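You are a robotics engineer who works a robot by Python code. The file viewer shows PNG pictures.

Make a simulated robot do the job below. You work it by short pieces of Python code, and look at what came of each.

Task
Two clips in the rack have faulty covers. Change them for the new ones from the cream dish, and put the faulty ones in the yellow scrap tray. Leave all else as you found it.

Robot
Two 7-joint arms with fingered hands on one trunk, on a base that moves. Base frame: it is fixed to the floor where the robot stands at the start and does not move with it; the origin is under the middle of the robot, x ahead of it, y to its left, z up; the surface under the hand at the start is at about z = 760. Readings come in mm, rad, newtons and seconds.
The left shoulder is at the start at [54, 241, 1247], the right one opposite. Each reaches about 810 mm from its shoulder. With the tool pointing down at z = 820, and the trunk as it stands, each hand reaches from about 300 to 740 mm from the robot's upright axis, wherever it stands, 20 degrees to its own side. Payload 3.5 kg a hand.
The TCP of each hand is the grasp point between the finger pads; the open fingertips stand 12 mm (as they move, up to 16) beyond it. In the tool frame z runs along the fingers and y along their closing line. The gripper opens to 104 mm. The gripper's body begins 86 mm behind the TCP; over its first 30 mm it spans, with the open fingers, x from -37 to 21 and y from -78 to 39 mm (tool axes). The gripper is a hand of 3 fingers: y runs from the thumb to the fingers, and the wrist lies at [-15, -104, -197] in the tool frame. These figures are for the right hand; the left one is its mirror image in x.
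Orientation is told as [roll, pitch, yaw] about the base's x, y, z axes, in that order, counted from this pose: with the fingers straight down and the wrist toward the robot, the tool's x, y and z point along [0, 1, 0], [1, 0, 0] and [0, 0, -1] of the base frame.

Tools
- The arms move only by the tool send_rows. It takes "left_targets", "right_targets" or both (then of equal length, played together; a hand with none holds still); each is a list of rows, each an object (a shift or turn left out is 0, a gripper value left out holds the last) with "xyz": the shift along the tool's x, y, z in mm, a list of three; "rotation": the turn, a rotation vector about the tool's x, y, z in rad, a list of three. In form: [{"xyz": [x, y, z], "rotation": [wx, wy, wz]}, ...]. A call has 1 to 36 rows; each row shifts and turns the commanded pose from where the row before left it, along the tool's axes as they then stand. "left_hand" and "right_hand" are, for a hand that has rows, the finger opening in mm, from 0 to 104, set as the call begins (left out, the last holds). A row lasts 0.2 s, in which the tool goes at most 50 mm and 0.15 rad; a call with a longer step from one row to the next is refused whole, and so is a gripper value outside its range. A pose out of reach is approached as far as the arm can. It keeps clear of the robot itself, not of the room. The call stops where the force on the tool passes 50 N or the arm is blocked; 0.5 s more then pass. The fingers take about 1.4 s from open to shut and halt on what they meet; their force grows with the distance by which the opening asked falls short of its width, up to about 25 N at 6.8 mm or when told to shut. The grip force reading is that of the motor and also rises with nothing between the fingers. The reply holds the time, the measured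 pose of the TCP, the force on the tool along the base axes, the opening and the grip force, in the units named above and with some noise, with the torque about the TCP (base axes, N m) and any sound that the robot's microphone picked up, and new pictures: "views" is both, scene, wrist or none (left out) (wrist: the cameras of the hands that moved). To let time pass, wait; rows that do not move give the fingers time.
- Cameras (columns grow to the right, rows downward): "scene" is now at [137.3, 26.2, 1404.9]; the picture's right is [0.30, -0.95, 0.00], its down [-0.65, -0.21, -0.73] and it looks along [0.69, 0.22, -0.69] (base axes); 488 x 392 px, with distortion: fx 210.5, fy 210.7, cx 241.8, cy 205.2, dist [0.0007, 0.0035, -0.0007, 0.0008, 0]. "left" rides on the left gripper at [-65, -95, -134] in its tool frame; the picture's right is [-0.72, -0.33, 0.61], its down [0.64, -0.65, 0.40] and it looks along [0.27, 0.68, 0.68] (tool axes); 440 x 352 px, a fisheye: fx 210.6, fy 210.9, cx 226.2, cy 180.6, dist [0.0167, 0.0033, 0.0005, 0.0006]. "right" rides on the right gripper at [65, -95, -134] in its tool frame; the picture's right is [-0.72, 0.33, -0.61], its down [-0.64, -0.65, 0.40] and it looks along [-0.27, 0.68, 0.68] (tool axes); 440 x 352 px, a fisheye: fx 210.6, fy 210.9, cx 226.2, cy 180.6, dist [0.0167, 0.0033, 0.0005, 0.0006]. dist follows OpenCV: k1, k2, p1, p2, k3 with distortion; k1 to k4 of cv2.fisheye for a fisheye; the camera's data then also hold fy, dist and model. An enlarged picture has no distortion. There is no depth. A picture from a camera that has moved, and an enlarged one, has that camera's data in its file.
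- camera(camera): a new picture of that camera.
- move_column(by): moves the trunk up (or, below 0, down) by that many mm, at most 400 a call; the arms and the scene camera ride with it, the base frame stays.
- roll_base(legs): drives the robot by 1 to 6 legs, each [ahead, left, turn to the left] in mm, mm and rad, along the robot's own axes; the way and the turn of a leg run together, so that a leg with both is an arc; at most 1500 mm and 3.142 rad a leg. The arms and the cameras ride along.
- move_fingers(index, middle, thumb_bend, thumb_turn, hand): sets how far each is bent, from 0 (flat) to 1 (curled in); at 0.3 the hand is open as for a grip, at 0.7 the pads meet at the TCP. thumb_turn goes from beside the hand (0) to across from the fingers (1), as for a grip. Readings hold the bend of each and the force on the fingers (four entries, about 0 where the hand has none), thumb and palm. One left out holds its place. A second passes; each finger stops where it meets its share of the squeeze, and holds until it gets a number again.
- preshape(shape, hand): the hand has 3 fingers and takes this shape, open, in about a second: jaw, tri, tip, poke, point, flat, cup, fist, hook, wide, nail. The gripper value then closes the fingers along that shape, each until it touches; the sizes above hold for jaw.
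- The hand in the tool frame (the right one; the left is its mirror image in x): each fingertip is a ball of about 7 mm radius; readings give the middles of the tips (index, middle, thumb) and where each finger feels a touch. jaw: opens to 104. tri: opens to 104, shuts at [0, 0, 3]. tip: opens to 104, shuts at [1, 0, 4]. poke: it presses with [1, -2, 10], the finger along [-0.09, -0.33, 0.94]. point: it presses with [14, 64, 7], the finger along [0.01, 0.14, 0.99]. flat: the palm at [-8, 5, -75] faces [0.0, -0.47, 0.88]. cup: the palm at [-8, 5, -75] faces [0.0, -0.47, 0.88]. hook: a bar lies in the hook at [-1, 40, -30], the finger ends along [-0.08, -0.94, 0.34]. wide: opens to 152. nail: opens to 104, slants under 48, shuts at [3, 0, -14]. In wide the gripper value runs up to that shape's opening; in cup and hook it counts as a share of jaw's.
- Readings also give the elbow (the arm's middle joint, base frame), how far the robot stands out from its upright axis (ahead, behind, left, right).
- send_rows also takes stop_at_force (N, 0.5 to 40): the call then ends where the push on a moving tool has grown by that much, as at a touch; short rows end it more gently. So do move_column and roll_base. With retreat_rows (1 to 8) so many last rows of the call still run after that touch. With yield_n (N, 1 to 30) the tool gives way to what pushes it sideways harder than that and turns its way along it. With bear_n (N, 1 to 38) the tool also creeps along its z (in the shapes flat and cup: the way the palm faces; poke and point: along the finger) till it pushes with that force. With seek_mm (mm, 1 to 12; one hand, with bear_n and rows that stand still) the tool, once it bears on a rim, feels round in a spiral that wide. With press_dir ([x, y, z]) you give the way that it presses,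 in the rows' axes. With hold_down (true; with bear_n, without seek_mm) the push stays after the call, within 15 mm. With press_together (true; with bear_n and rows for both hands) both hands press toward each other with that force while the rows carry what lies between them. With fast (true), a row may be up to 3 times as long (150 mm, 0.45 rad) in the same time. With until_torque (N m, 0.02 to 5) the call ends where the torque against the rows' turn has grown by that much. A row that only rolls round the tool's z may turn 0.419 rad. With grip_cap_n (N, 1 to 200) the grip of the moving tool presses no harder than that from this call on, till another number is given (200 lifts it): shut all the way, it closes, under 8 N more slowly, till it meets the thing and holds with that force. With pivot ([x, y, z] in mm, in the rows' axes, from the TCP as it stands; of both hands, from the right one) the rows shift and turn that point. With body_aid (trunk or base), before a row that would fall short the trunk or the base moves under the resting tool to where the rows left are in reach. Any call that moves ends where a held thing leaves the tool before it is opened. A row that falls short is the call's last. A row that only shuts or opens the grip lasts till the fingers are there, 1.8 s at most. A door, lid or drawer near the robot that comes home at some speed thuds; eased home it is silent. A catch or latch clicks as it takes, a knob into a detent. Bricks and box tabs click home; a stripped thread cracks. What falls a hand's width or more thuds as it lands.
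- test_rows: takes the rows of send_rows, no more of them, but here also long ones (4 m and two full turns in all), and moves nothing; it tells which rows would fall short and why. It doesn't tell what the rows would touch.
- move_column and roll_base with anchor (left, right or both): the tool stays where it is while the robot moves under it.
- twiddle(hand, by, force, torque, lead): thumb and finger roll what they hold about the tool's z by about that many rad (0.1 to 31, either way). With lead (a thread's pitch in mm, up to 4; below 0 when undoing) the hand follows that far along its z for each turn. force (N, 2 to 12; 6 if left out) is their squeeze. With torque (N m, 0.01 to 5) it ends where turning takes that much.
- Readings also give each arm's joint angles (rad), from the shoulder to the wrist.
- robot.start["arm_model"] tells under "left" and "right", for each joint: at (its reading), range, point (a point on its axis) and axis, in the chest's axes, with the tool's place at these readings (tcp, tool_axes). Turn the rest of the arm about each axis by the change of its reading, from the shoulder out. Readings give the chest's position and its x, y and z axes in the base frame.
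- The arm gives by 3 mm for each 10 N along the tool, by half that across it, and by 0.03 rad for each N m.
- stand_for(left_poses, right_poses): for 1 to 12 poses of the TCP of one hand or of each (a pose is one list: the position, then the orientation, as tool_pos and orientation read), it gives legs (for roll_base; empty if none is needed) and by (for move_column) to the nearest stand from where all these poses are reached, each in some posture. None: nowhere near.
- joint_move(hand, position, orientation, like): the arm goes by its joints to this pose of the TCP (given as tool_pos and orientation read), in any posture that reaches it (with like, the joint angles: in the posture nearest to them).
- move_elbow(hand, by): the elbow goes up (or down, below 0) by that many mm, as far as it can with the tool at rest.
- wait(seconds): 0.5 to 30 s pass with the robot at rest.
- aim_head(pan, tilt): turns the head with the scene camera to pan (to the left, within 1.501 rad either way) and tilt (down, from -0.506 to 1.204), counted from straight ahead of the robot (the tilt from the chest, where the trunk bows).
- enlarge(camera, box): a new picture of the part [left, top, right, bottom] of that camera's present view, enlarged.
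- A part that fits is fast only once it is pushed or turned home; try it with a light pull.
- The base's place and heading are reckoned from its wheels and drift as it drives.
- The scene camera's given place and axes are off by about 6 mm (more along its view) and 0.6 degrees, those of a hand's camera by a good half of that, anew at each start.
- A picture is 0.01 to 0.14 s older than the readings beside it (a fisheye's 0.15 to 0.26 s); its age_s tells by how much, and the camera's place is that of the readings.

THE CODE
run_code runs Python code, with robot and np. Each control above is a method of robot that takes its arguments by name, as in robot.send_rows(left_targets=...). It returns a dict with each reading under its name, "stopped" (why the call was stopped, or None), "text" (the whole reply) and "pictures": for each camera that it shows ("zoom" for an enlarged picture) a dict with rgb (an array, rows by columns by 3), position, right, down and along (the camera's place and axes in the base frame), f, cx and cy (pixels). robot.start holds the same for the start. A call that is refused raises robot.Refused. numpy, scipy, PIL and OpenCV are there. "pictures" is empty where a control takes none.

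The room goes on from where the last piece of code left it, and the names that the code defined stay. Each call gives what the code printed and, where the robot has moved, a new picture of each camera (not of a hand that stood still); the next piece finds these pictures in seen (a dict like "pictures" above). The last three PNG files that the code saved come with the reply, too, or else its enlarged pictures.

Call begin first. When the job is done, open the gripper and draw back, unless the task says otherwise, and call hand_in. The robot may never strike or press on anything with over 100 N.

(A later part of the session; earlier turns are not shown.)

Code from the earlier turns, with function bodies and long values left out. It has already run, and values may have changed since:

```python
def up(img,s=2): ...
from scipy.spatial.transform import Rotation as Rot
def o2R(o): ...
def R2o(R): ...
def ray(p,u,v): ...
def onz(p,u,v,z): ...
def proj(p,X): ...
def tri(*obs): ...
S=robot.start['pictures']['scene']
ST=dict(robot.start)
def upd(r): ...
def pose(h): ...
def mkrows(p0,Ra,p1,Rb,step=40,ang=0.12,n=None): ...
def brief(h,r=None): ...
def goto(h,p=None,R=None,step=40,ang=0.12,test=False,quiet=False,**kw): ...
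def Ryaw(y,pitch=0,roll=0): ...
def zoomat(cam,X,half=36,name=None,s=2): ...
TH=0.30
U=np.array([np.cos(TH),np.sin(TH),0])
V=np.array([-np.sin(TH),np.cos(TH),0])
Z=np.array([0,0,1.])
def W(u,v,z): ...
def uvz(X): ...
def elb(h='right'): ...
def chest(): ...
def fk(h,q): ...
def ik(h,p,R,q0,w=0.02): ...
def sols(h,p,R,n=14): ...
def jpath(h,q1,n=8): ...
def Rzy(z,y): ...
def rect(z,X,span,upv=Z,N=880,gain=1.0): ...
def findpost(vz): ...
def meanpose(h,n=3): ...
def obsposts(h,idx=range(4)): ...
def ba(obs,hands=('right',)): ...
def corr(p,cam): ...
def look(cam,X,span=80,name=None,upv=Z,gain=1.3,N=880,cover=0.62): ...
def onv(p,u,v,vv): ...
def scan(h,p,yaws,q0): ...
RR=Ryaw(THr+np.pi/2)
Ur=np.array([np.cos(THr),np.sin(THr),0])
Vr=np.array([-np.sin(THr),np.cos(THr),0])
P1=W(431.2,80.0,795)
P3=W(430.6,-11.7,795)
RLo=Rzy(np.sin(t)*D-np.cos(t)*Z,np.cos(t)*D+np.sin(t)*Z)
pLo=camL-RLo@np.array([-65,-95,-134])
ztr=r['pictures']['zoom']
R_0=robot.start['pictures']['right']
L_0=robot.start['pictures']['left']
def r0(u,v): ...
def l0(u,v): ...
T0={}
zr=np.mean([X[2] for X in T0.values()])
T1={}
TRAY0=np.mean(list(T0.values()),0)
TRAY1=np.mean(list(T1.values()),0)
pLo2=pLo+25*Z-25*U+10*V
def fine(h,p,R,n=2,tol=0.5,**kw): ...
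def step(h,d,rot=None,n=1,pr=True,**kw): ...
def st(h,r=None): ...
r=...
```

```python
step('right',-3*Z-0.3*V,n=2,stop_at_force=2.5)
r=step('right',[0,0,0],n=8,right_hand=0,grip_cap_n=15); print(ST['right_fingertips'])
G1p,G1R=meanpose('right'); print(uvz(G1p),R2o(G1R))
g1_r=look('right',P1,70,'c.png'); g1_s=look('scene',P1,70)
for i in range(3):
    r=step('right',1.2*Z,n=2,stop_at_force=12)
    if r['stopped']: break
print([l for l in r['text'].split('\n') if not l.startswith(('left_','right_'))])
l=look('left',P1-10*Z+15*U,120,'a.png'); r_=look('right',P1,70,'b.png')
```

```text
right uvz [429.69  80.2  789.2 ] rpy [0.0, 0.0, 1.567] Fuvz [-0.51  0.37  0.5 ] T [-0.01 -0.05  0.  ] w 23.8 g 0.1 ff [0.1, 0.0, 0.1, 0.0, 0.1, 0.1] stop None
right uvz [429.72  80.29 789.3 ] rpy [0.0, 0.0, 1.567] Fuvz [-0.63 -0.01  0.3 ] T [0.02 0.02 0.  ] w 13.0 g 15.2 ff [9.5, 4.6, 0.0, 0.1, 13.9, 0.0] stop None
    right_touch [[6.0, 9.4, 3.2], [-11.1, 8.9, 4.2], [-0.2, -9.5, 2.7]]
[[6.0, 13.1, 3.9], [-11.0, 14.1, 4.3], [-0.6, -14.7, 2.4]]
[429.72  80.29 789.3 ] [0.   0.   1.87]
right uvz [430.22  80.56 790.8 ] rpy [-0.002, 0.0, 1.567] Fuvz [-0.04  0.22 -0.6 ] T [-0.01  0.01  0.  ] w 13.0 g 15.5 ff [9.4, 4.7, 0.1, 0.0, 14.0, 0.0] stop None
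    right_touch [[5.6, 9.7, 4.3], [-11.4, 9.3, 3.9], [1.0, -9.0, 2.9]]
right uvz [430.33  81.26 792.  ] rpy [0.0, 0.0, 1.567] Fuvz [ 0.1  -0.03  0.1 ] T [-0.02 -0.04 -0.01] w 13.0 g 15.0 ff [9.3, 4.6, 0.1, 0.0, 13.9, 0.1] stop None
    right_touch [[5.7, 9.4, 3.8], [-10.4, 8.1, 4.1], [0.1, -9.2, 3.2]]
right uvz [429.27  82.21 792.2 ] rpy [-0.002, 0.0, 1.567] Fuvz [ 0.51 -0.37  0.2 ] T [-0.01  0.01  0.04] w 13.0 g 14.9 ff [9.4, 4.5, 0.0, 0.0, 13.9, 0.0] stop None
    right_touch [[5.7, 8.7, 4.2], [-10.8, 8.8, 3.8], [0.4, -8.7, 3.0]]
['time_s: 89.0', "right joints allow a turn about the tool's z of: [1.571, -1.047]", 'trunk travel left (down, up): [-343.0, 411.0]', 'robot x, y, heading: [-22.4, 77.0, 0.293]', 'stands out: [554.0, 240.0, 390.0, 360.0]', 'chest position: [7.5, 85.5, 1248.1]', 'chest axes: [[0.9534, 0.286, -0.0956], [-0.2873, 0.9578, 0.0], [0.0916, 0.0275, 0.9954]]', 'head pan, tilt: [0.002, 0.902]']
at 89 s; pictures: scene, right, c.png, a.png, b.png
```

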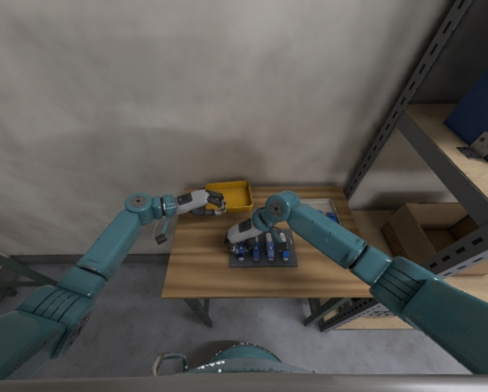

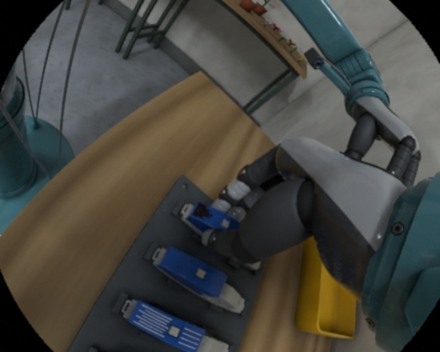

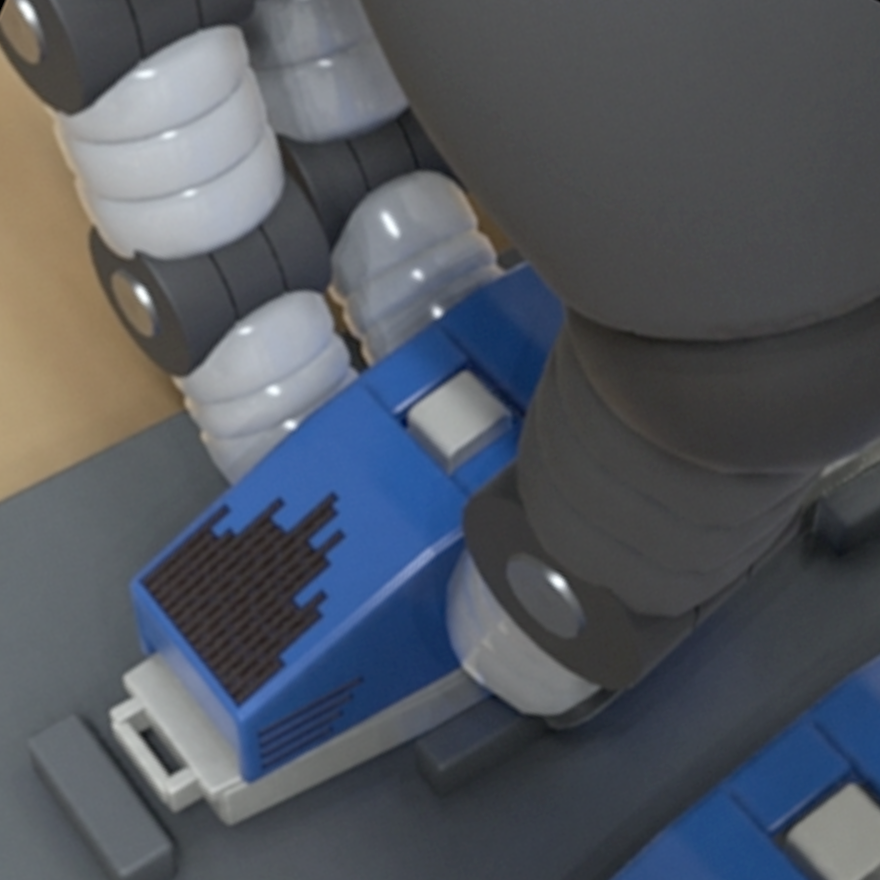

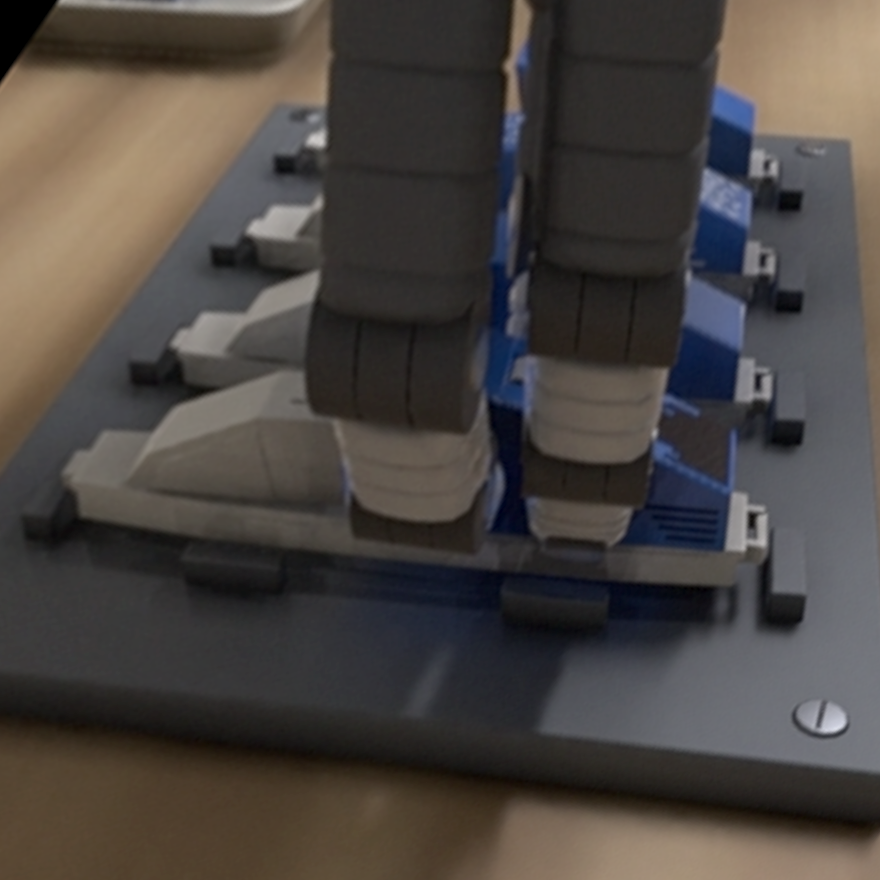

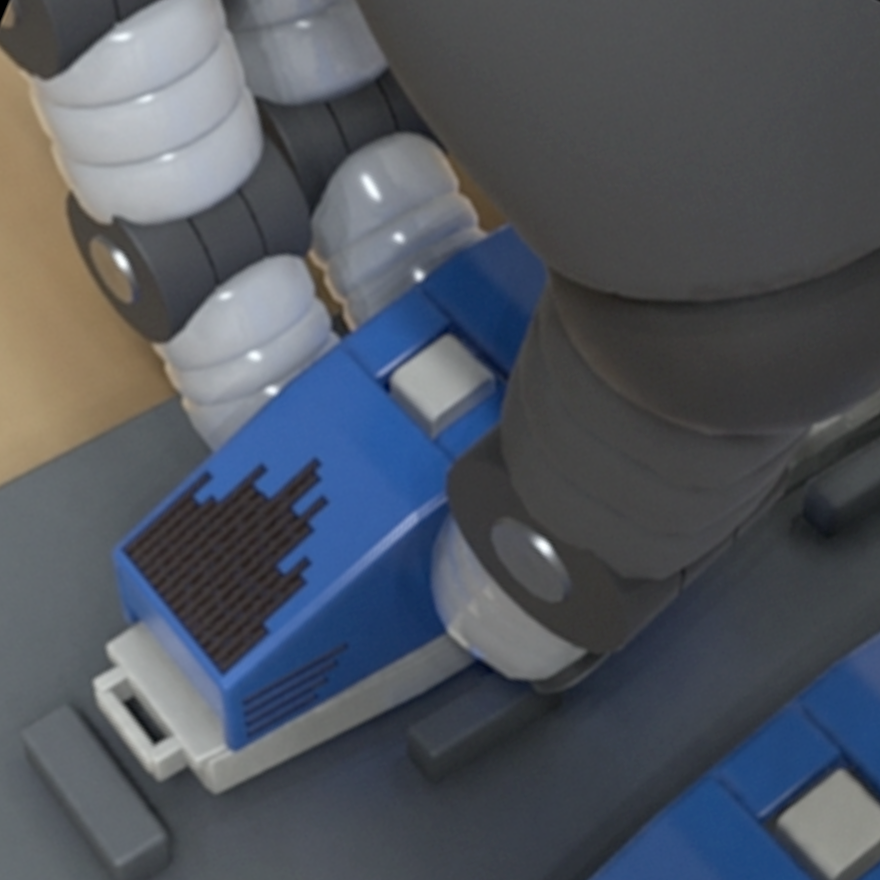

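```python
p,_=pose('right'); d=G1p-p; d[2]=0
step('right',d,n=2)
p,_=pose('right')
step('right',G1p-p-0.3*Z,n=3,stop_at_force=4)
l=look('left',P1-10*Z+15*U,120,'a.png'); r_=look('right',P1,70,'b.png')
```

```text
right uvz [430.5   79.43 792.4 ] rpy [-0.002, 0.0, 1.567] Fuvz [-0.78  0.87  0.  ] T [ 0.01 -0.   -0.03] w 12.9 g 15.0 ff [10.0, 4.6, 0.0, 0.0, 13.7, 0.1] stop None
    right_touch [[6.4, 8.6, 3.8], [-10.3, 8.4, 3.8], [0.0, -9.4, 3.3]]
right uvz [429.28  80.22 790.4 ] rpy [0.0, 0.0, 1.567] Fuvz [0.77 1.12 0.9 ] T [0.03 0.01 0.  ] w 12.9 g 14.5 ff [10.1, 4.4, 0.1, 0.0, 14.1, 0.0] stop None
    right_touch [[6.1, 9.2, 4.4], [-11.4, 9.5, 4.4], [-0.3, -9.1, 2.6]]
at 91 s; pictures: scene, right, a.png, b.png
```

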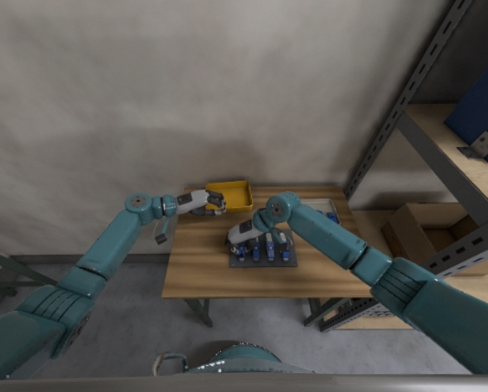

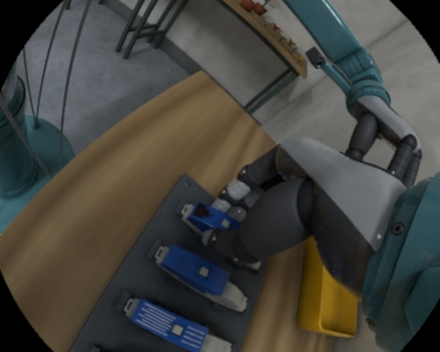

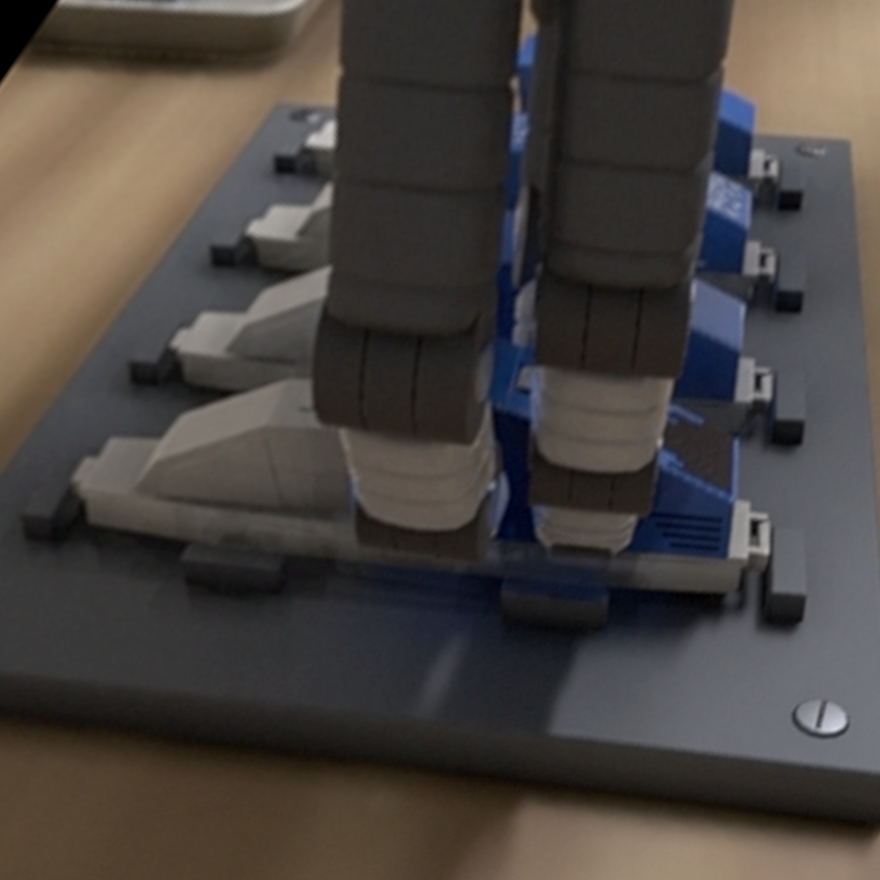

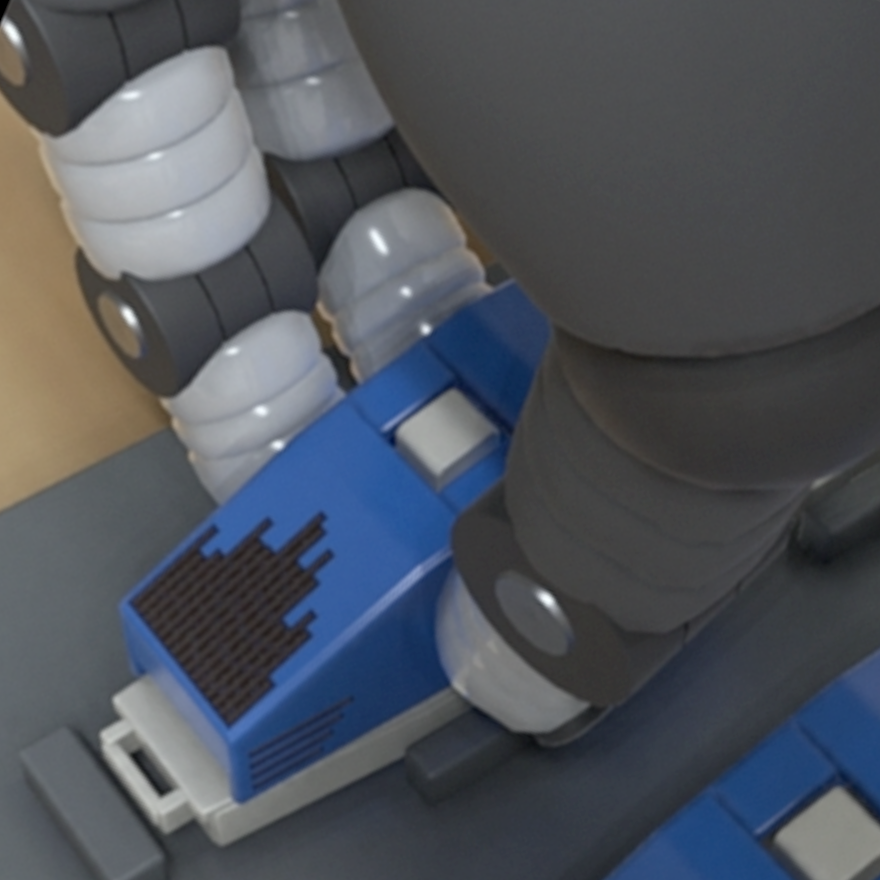

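```python
step('right',-1.2*Z+0.4*U,n=2,stop_at_force=3)
step('right',[0,0,0],n=6,right_hand=26)
step('right',30*Z,n=3)
r_=look('right',P1-10*Z+10*U,110,'b.png')
def rot(ax,deg): return Rot.from_rotvec(np.radians(deg)*np.array(ax)).as_matrix()
c0=list(ST['chest position'])
for dz in (0,-120):
    ST['chest position']=[c0[0],c0[1],c0[2]+dz]
    for yaw,b,c in [(-90,15,0),(-90,15,20),(-75,15,10),(-90,25,10)]:
        for nm,P in (('1',P1),('3',P3)):
            R=rot(V,b)@rot(U,-c)@Ryaw(TH+np.radians(yaw))
            p=P+35*U-6*Z-R@np.array([-1,-2,10])
            q,e=ik('left',p,R,np.array([0.6,0.3,-0.5,1.4,1.1,-1.4,-1.0]),w=0.004)
            print(dz,yaw,b,c,nm,'err %.3f'%e,'z',uvz(R[:,2]),'elbow',uvz(fk('left',q)[2][3]).round(),'q',q)
ST['chest position']=c0
```

```text
right uvz [429.97  79.07 789.4 ] rpy [-0.002, 0.0, 1.567] Fuvz [-0.28 -0.23  1.5 ] T [-0.02  0.01  0.01] w 12.9 g 15.4 ff [9.9, 4.3, 0.0, 0.0, 14.2, 0.0] stop None
    right_touch [[5.4, 8.9, 3.9], [-11.8, 9.8, 3.2], [0.1, -8.8, 3.0]]
right uvz [429.87  79.1  789.5 ] rpy [0.0, 0.0, 1.567] Fuvz [ 0.05  0.51 -1.  ] T [ 0.01 -0.01 -0.01] w 23.4 g 0.0 ff [0.0, 0.1, 0.0, 0.1, 0.0, 0.0] stop None
right uvz [431.09  78.3  818.6 ] rpy [-0.002, 0.0, 1.567] Fuvz [0.09 0.29 0.  ] T [0.   0.   0.01] w 23.4 g 0.0 ff [0.0, 0.0, 0.1, 0.0, 0.1, 0.1] stop None
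0 -90 15 0 1 err 0.000 z [-0.26  0.   -0.97] elbow [ 284.  286. 1051.] q [ 0.88 -0.05 -0.6   0.7   1.08 -1.4  -1.17]
0 -90 15 0 3 err 0.069 z [-0.26  0.   -0.97] elbow [ 299.  202. 1112.] q [ 1.08 -0.34 -0.57  0.2   1.06 -1.17 -1.28]
0 -90 15 20 1 err 0.000 z [-0.24 -0.34 -0.91] elbow [ 265.  309. 1029.] q [ 0.78  0.01 -0.4   0.69  1.3  -1.37 -1.41]
0 -90 15 20 3 err 0.004 z [-0.24 -0.34 -0.91] elbow [ 297.  235. 1086.] q [ 0.99 -0.25 -0.36  0.2   1.27 -1.19 -1.57]
0 -75 15 10 1 err 0.000 z [-0.25 -0.17 -0.95] elbow [ 246.  319. 1012.] q [ 0.7   0.05 -0.52  1.    1.09 -1.28 -0.91]
0 -75 15 10 3 err 0.000 z [-0.25 -0.17 -0.95] elbow [ 263.  254. 1037.] q [ 0.8  -0.16 -0.57  0.75  1.02 -1.14 -0.9 ]
0 -90 25 10 1 err 0.075 z [-0.42 -0.17 -0.89] elbow [ 312.  267. 1095.] q [ 1.05 -0.13 -0.44  0.2   1.22 -1.39 -1.42]
0 -90 25 10 3 err 0.225 z [-0.42 -0.17 -0.89] elbow [ 301.  223. 1100.] q [ 1.05 -0.27 -0.55  0.2   1.28 -1.21 -1.32]
-120 -90 15 0 1 err 0.000 z [-0.26  0.   -0.97] elbow [292. 313. 939.] q [ 0.92  0.04 -0.59  1.14  1.13 -1.64 -0.83]
-120 -90 15 0 3 err 0.000 z [-0.26  0.   -0.97] elbow [301. 243. 967.] q [ 1.02 -0.19 -0.63  0.87  1.05 -1.51 -0.83]
-120 -90 15 20 1 err 0.000 z [-0.24 -0.34 -0.91] elbow [261. 339. 905.] q [ 0.76  0.11 -0.43  1.21  1.33 -1.52 -0.97]
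-120 -90 15 20 3 err 0.000 z [-0.24 -0.34 -0.91] elbow [272. 279. 920.] q [ 0.82 -0.08 -0.49  1.05  1.23 -1.4  -0.95]
-120 -75 15 10 1 err 0.000 z [-0.25 -0.17 -0.95] elbow [260. 337. 904.] q [ 0.76  0.11 -0.5   1.37  1.09 -1.51 -0.59]
-120 -75 15 10 3 err 0.000 z [-0.25 -0.17 -0.95] elbow [271. 274. 920.] q [ 0.83 -0.1  -0.57  1.19  0.98 -1.4  -0.54]
-120 -90 25 10 1 err 0.000 z [-0.42 -0.17 -0.89] elbow [296. 310. 943.] q [ 0.93  0.02 -0.48  0.93  1.27 -1.65 -0.9 ]
-120 -90 25 10 3 err 0.000 z [-0.42 -0.17 -0.89] elbow [307. 243. 977.] q [ 1.05 -0.2  -0.5   0.64  1.2  -1.5  -0.94]
at 95 s; pictures: scene, right, b.png
```

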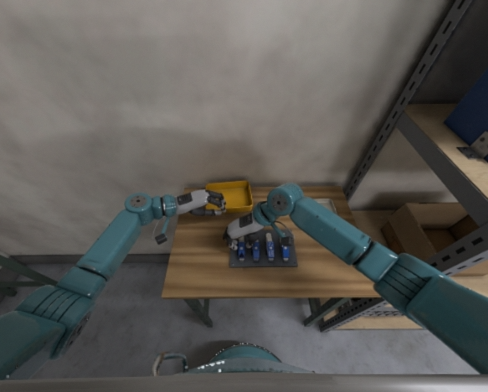

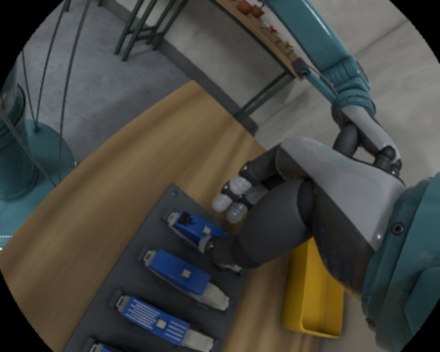

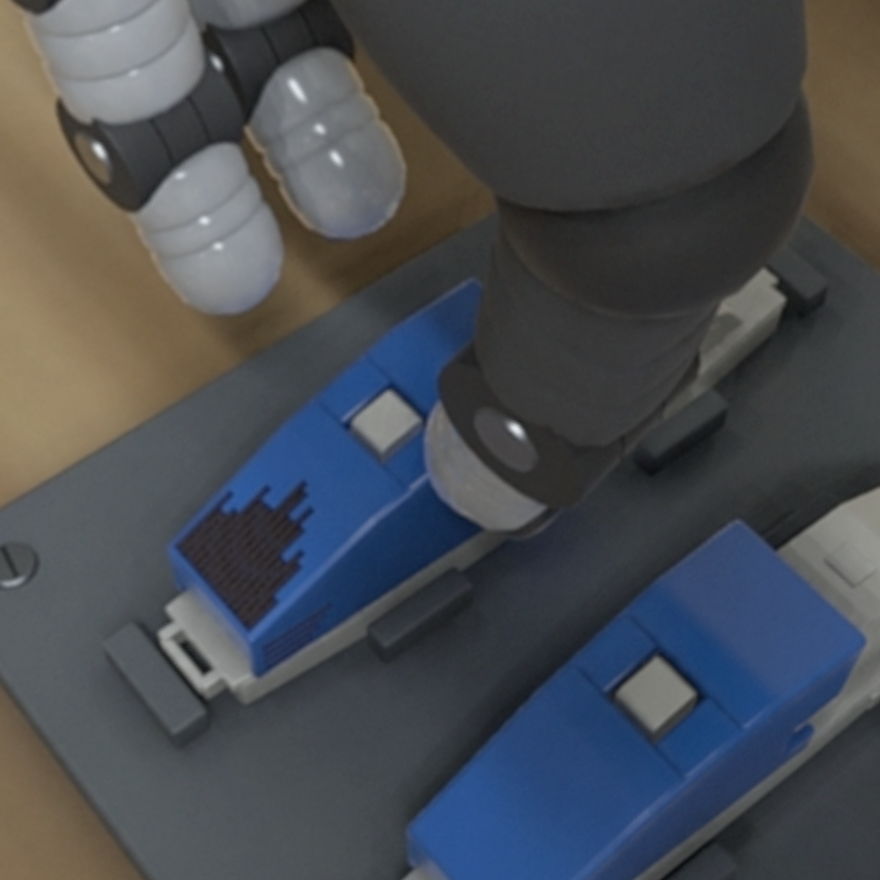

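```python
goto('right',P1+60*Z-60*V-20*U,RR,quiet=True)
goto('left',W(480,200,880),rot(V,15)@rot(U,-15)@Ryaw(TH-np.radians(85)),quiet=True)
r=upd(robot.move_column(by=-100,anchor='both')); print(r['stopped'],ST['chest position'],ST['chest axes'])
r=upd(robot.preshape(shape='poke',hand='left')); print(ST['left_fingertips'],ST['left_bend'])
st('left');st('right');elb();elb('left')
pl,Rl=pose('left')
r=upd(robot.aim_head(pan=0.0,tilt=0.9))
s=look('scene',pl+40*Z,220,'a.png'); r_=look('right',pl+50*Z,220,'b.png')
```

```text
None [35.7, 94.3, 1151.4] [[0.9429, 0.2829, -0.1758], [-0.2873, 0.9578, 0.0], [0.1684, 0.0505, 0.9844]]
[[-1.5, 3.1, 4.7], [8.6, -2.9, -41.3], [-11.3, 0.8, -38.2]] [0.71, 0.9, 1.0, 0.94]
left uvz [481.55 197.41 880.5 ] rpy [-0.281, -0.226, -1.413] Fuvz [ 0.38 -0.12  1.3 ] T [-0.03  0.02  0.03] w 0.0 g 0.2 ff [0.1, 0.0, 0.0, 0.0, 0.0, 0.0] stop None
right uvz [411.14  21.25 855.6 ] rpy [0.0, 0.0, 1.567] Fuvz [-1.01 -0.21 -1.2 ] T [ 0.04 -0.01  0.03] w 23.4 g 0.2 ff [0.1, 0.0, 0.0, 0.0, 0.0, 0.1] stop None
right elbow uvz [ 266.18 -285.3   945.1 ] dist to post 122.0 q [0.852, 0.482, -0.78, 1.979, 1.222, -1.477, -0.503]
left elbow uvz [280.55 467.05 973.5 ] dist to post 858.0 q [0.941, 0.583, -0.642, 1.529, 1.693, -1.45, -0.742]
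at 102 s; pictures: scene, right, left, a.png, b.png
```

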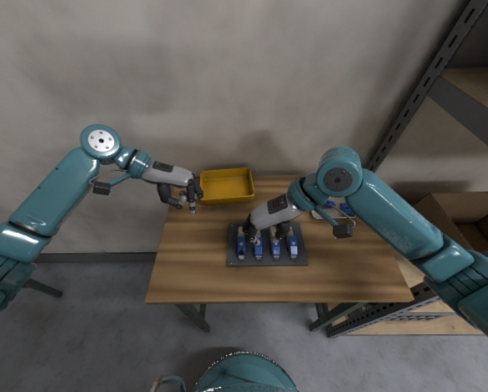

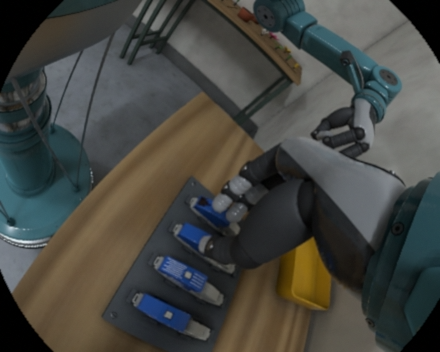

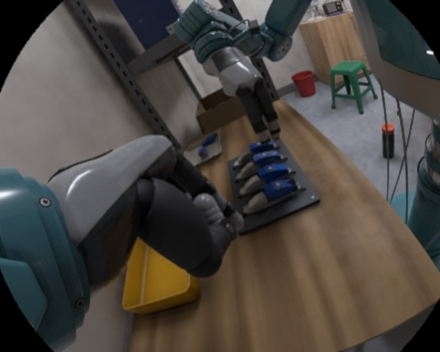

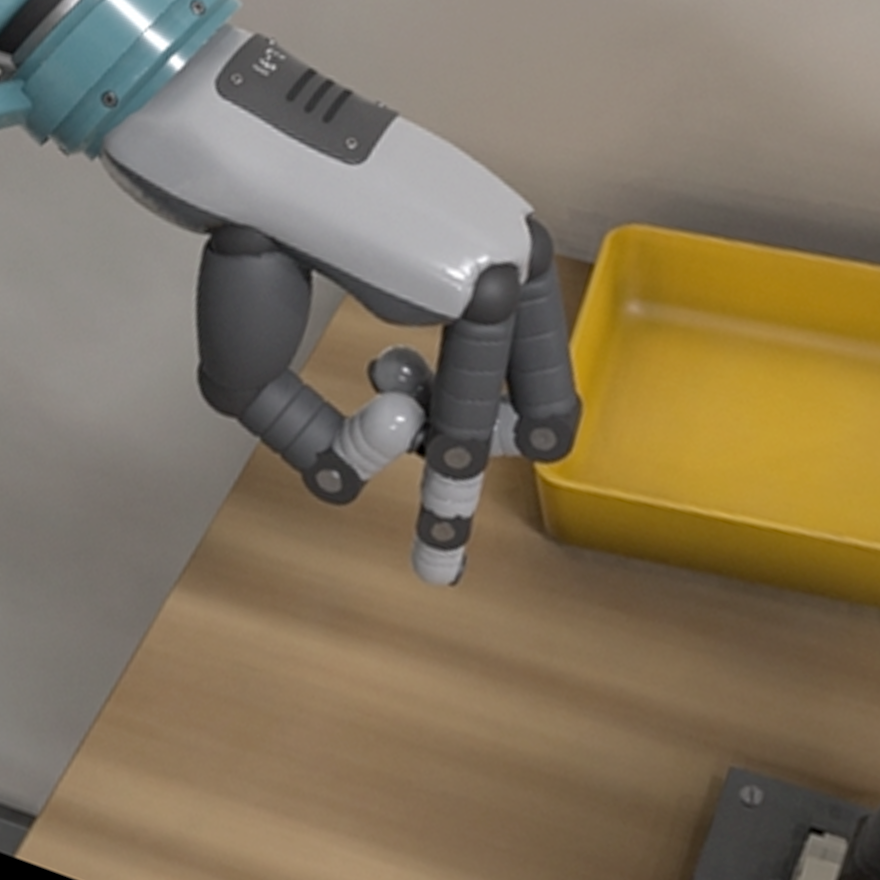

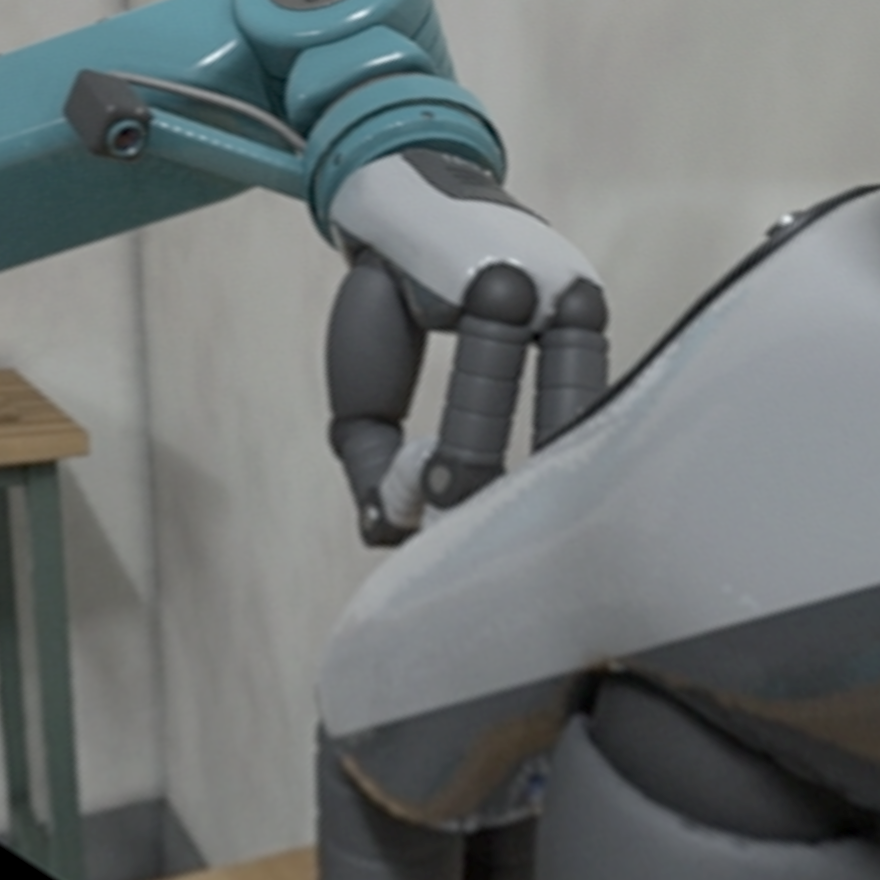

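```python
r=upd(robot.move_elbow(hand='right',by=-50)); elb()
RG=rot(Vr,-18)@RR
print('tool z',uvz(RG[:,2]))
goto('right',P1+45*Z-45*V-45*U,RG); elb()
RP=rot(V,15)@rot(U,-15)@Ryaw(TH-np.pi/2)
TIPL=np.array([-1.5,3.1,4.7])
N1=P1+33.5*Ur+0.7*Z   # ball centre when it touches the nose
goto('left',N1+40*Z-RP@TIPL,RP); elb('left')
fine('left',N1+8*Z-RP@TIPL,RP)
s=look('scene',N1,130,'a.png'); r_=look('right',N1,130,'b.png'); l=look('left',N1,130,'c.png')
```

```text
right elbow uvz [ 240.58 -226.62  897.7 ] dist to post 186.0 q [0.674, 0.255, -0.501, 1.984, 1.044, -1.752, -0.628]
tool z [ 0.31 -0.   -0.95]
right pos [358.9, 149.7, 839.7] ori [-0.318, 0.003, 1.855] F [0.4, 0.4, -0.1] T [0.02, -0.02, -0.01] w 23.5 g 0.1 ff [0.1, 0.0, 0.0, 0.1, 0.1, 0.0] | stop: None
right elbow uvz [ 188.61 -244.35  877.1 ] dist to post 203.0 q [0.487, 0.335, -0.628, 2.272, 0.726, -1.555, -0.667]
left pos [420.6, 220.0, 838.6] ori [-0.279, -0.251, -1.203] F [-0.1, -0.8, -0.2] T [0.02, -0.03, 0.0] w 0.0 g 0.2 ff [0.1, 0.0, 0.1, 0.0, 0.1, 0.1] | stop: None
left elbow uvz [300.5  396.19 944.  ] dist to post 787.0 q [0.939, 0.335, -0.775, 1.438, 1.555, -1.347, -0.75]
left err uvz [ 0.9  -0.32 -0.02] rot mrad [ 2.84 -2.33 -4.8 ]
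at 108 s; pictures: scene, right, left, a.png, b.png, c.png
```

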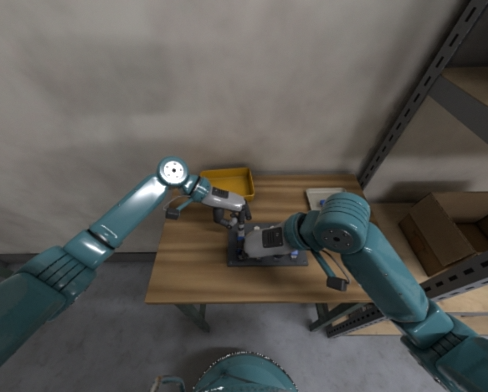

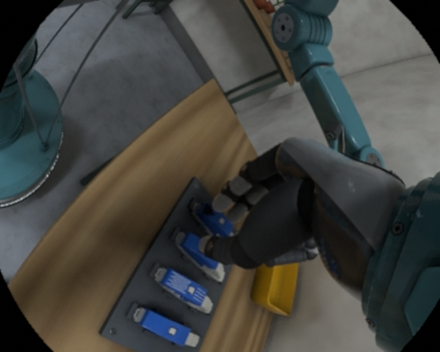

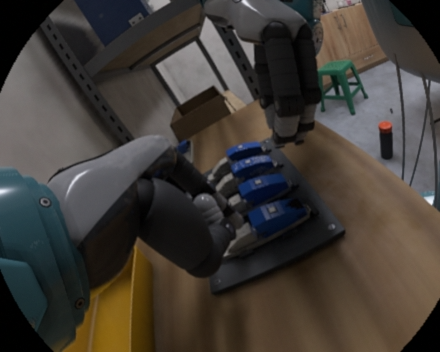

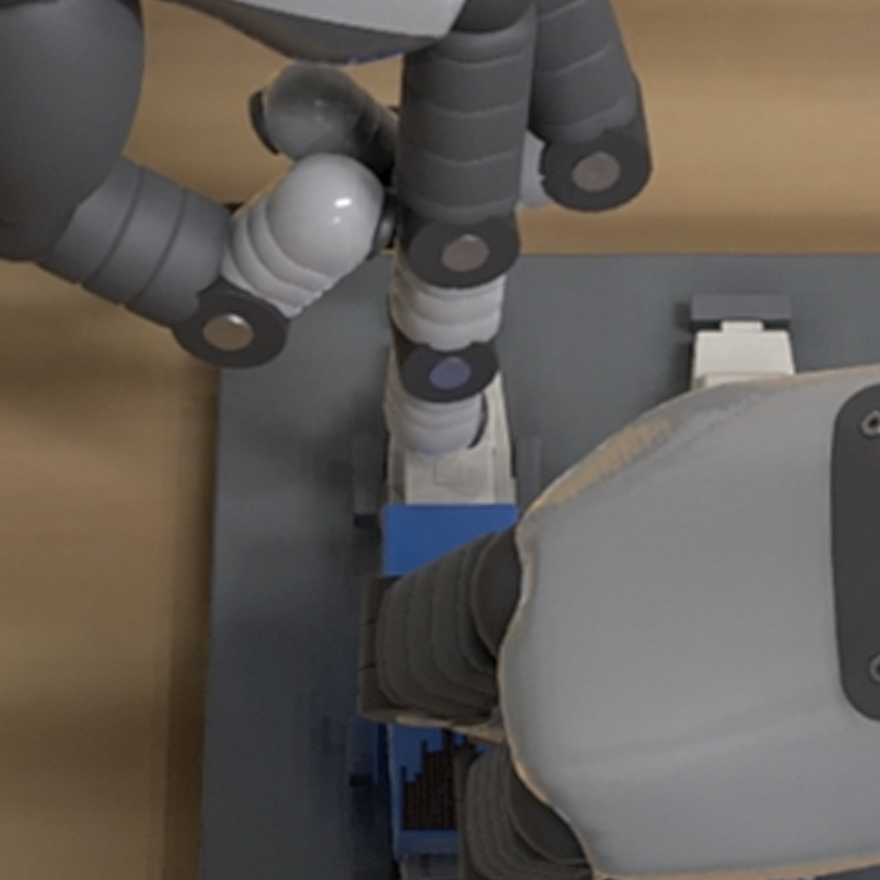

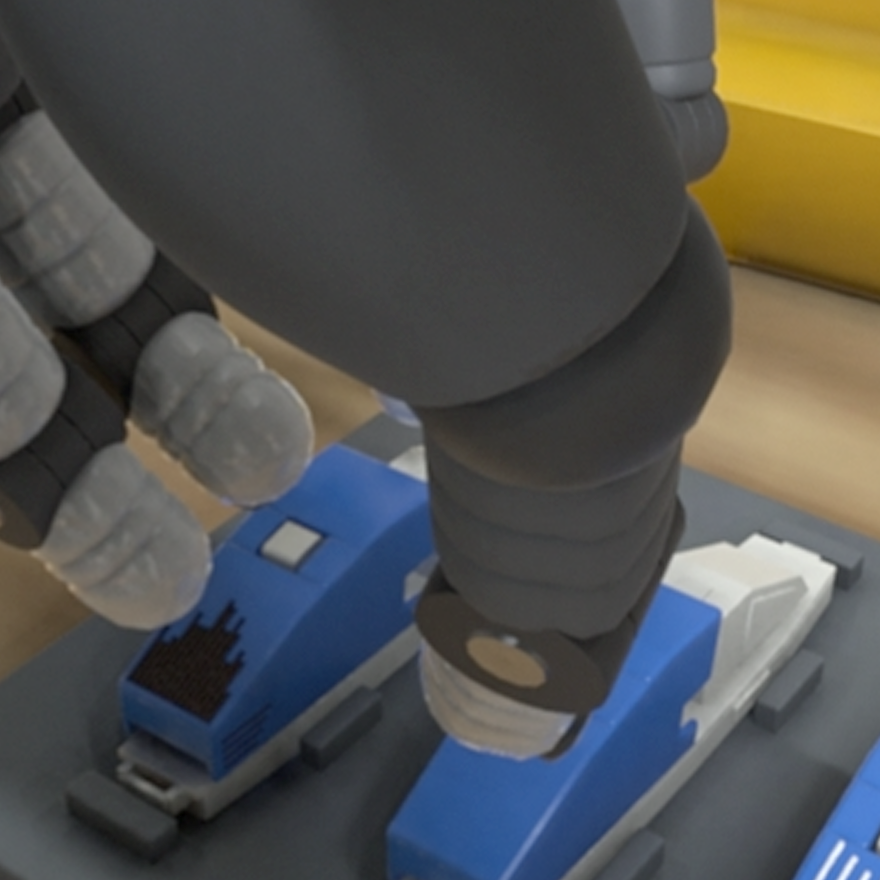

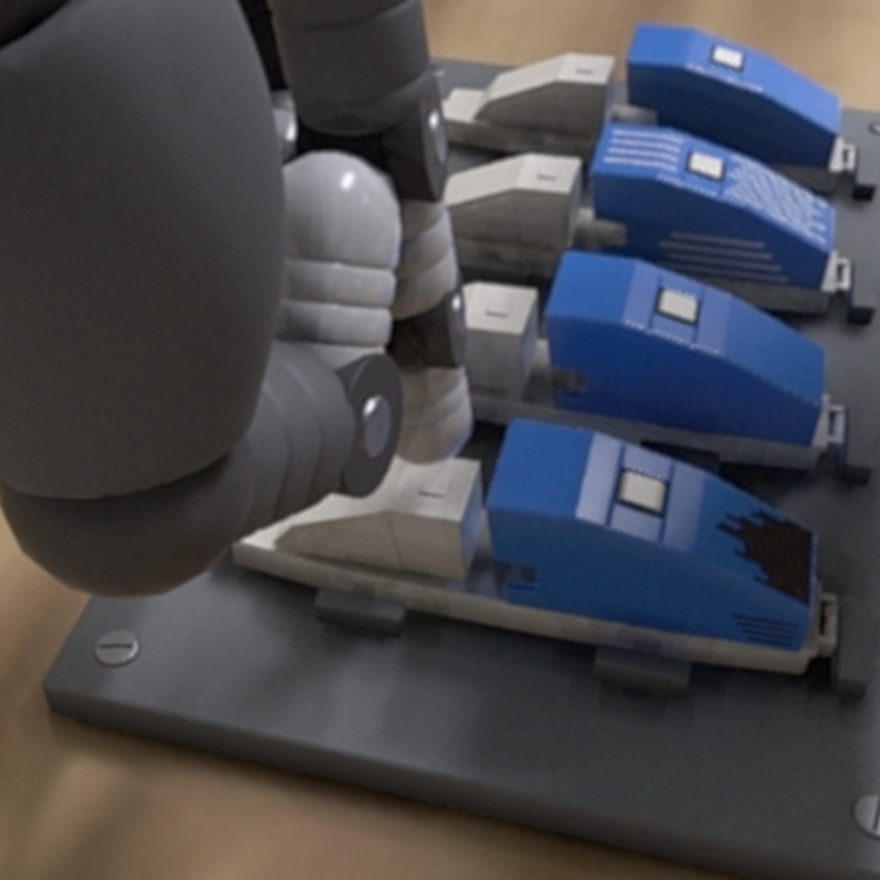

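```python
step('left',-2*V-1.2*U-3*Z,n=2)
s=look('scene',N1,90,'a.png')
r=step('left',-10*Z,n=8,stop_at_force=2.5)
def holddown(F):
    _,R=pose('left')
    r=upd(robot.send_rows(left_targets=[{}]*8,bear_n=F,press_dir=[float(v) for v in R.T@(-Z)],hold_down=True)); st('left',r); print(ST['left_fingertips']); return r
r=holddown(18)
s=look('scene',N1,90,'b.png'); l=look('left',N1-15*U,110,'c.png')
```

```text
left uvz [466.07  83.08 803.6 ] rpy [-0.268, -0.25, -1.507] Fuvz [ 0.05 -0.85 -0.6 ] T [ 0.02 -0.01 -0.01] w 0.0 g 0.0 ff [0.1, 0.1, 0.1, 0.1, 0.0, 0.1] stop None
left uvz [465.73  81.3  797.5 ] rpy [-0.268, -0.25, -1.507] Fuvz [ 0.13 -0.25  0.7 ] T [-0.    0.02 -0.01] w 0.0 g 0.1 ff [0.6, 0.1, 0.0, 0.0, 0.1, 0.0] stop stopped in row 7 (left hand): the force on the tool changed by as much as was asked; the commanded pose now lies on the row's line, as far along as the tool got
    left_touch [[2.3, 3.0, 9.9], None, None]
left uvz [465.89  81.14 797.5 ] rpy [-0.265, -0.264, -1.506] Fuvz [-2.38  1.78 16.7 ] T [-0.07 -0.04  0.  ] w 0.0 g 0.0 ff [16.5, 0.0, 0.0, 0.0, 0.0, 0.0] stop None
    left_touch [[2.7, 2.4, 9.0], None, None]
[[-1.5, -0.1, 3.4], [8.2, -3.8, -46.3], [-6.4, -2.5, -40.7]]
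at 113 s; pictures: scene, left, a.png, b.png, c.png
```

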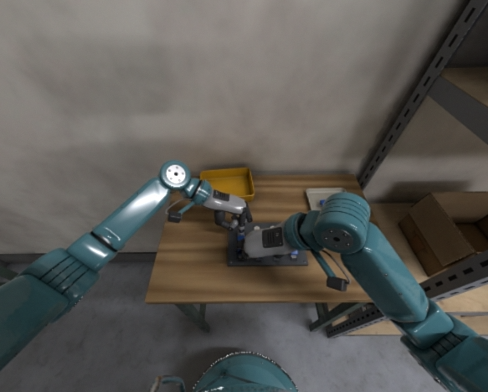

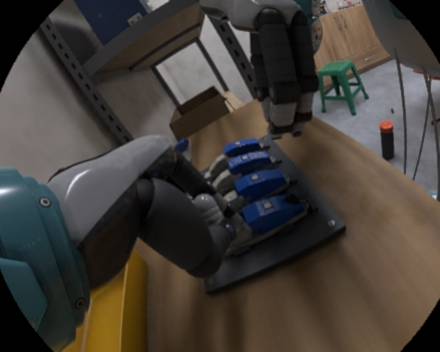

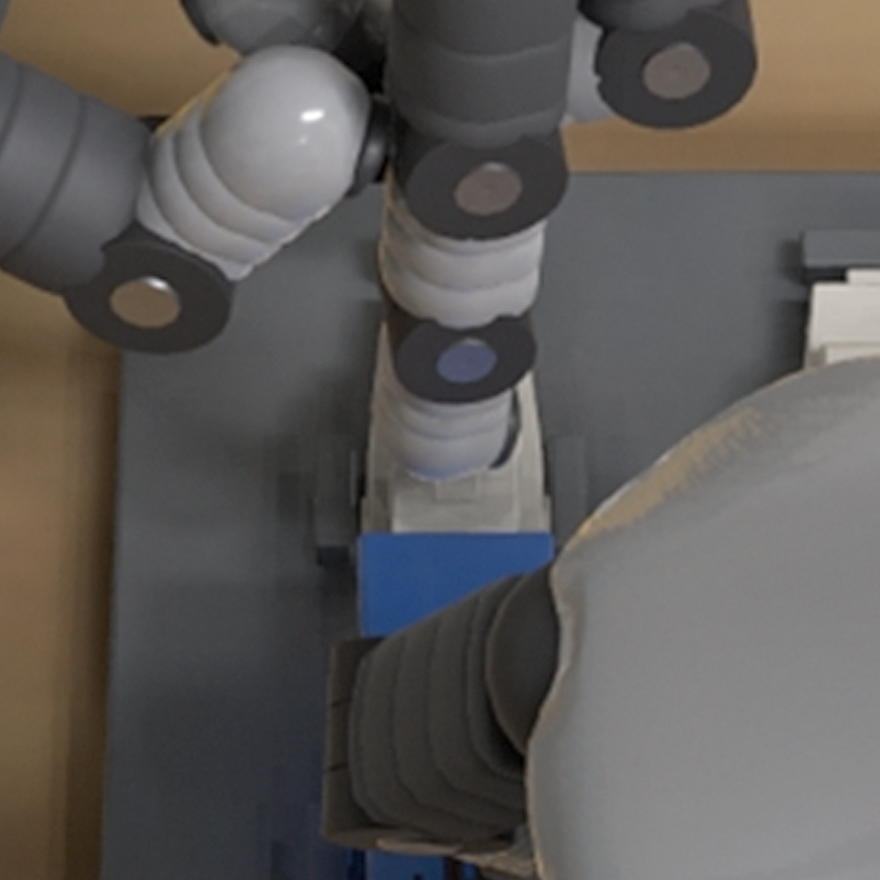

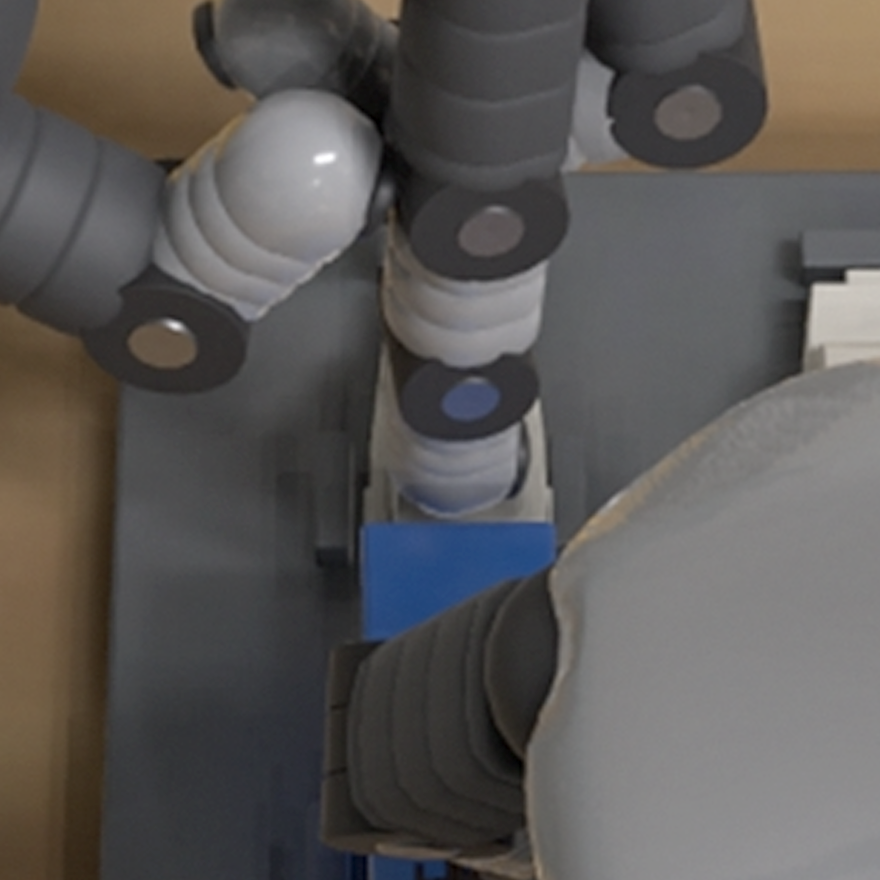

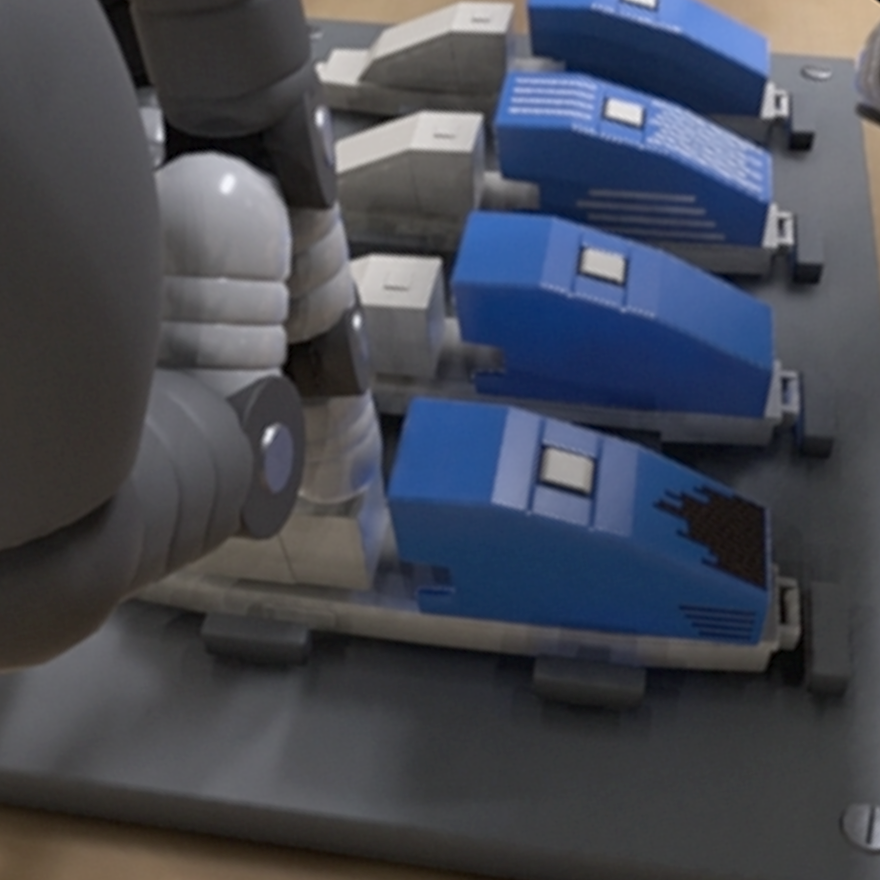

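```python
def tipsw(h):
    p,R=pose(h); return [uvz(p+R@np.array(t)) for t in ST[h+'_fingertips']]
GP=lambda P: P-1.5*Ur+0.4*Vr-9.5*Z-RG@np.array([0,0,3.5])
goto('right',GP(P1)+35*Z-25*U,RG,right_hand=27,quiet=True)
goto('right',GP(P1)+22*Z-4*U,RG,step=6,stop_at_force=3); st('left')
fine('right',GP(P1)+20*Z-1*U,RG)
print(tipsw('right'))
s=look('scene',P1+10*Z,130,'a.png'); l=look('left',P1+15*Z+10*U,130,'b.png'); r_=look('right',P1,90,'c.png')
```

```text
right pos [382.7, 201.3, 809.3] ori [-0.316, -0.002, 1.865] F [-0.3, 0.2, 0.7] T [0.0, -0.04, 0.02] w 25.0 g 0.0 ff [0.1, 0.0, 0.0, 0.0, 0.0, 0.0] | stop: None
left uvz [466.2   81.47 797.7 ] rpy [-0.267, -0.264, -1.507] Fuvz [-0.55  3.63 17.5 ] T [-0.11 -0.04 -0.01] w 0.0 g 0.1 ff [18.4, 0.0, 0.1, 0.0, 0.0, 0.0] stop None
right err uvz [ 1.46 -1.18 -1.83] rot mrad [1.01 1.15 1.2 ]
[array([424.62, 100.07, 801.43]), array([440.98,  99.96, 806.73]), array([430.4 ,  58.23, 804.09])]
at 118 s; pictures: scene, right, a.png, b.png, c.png
```

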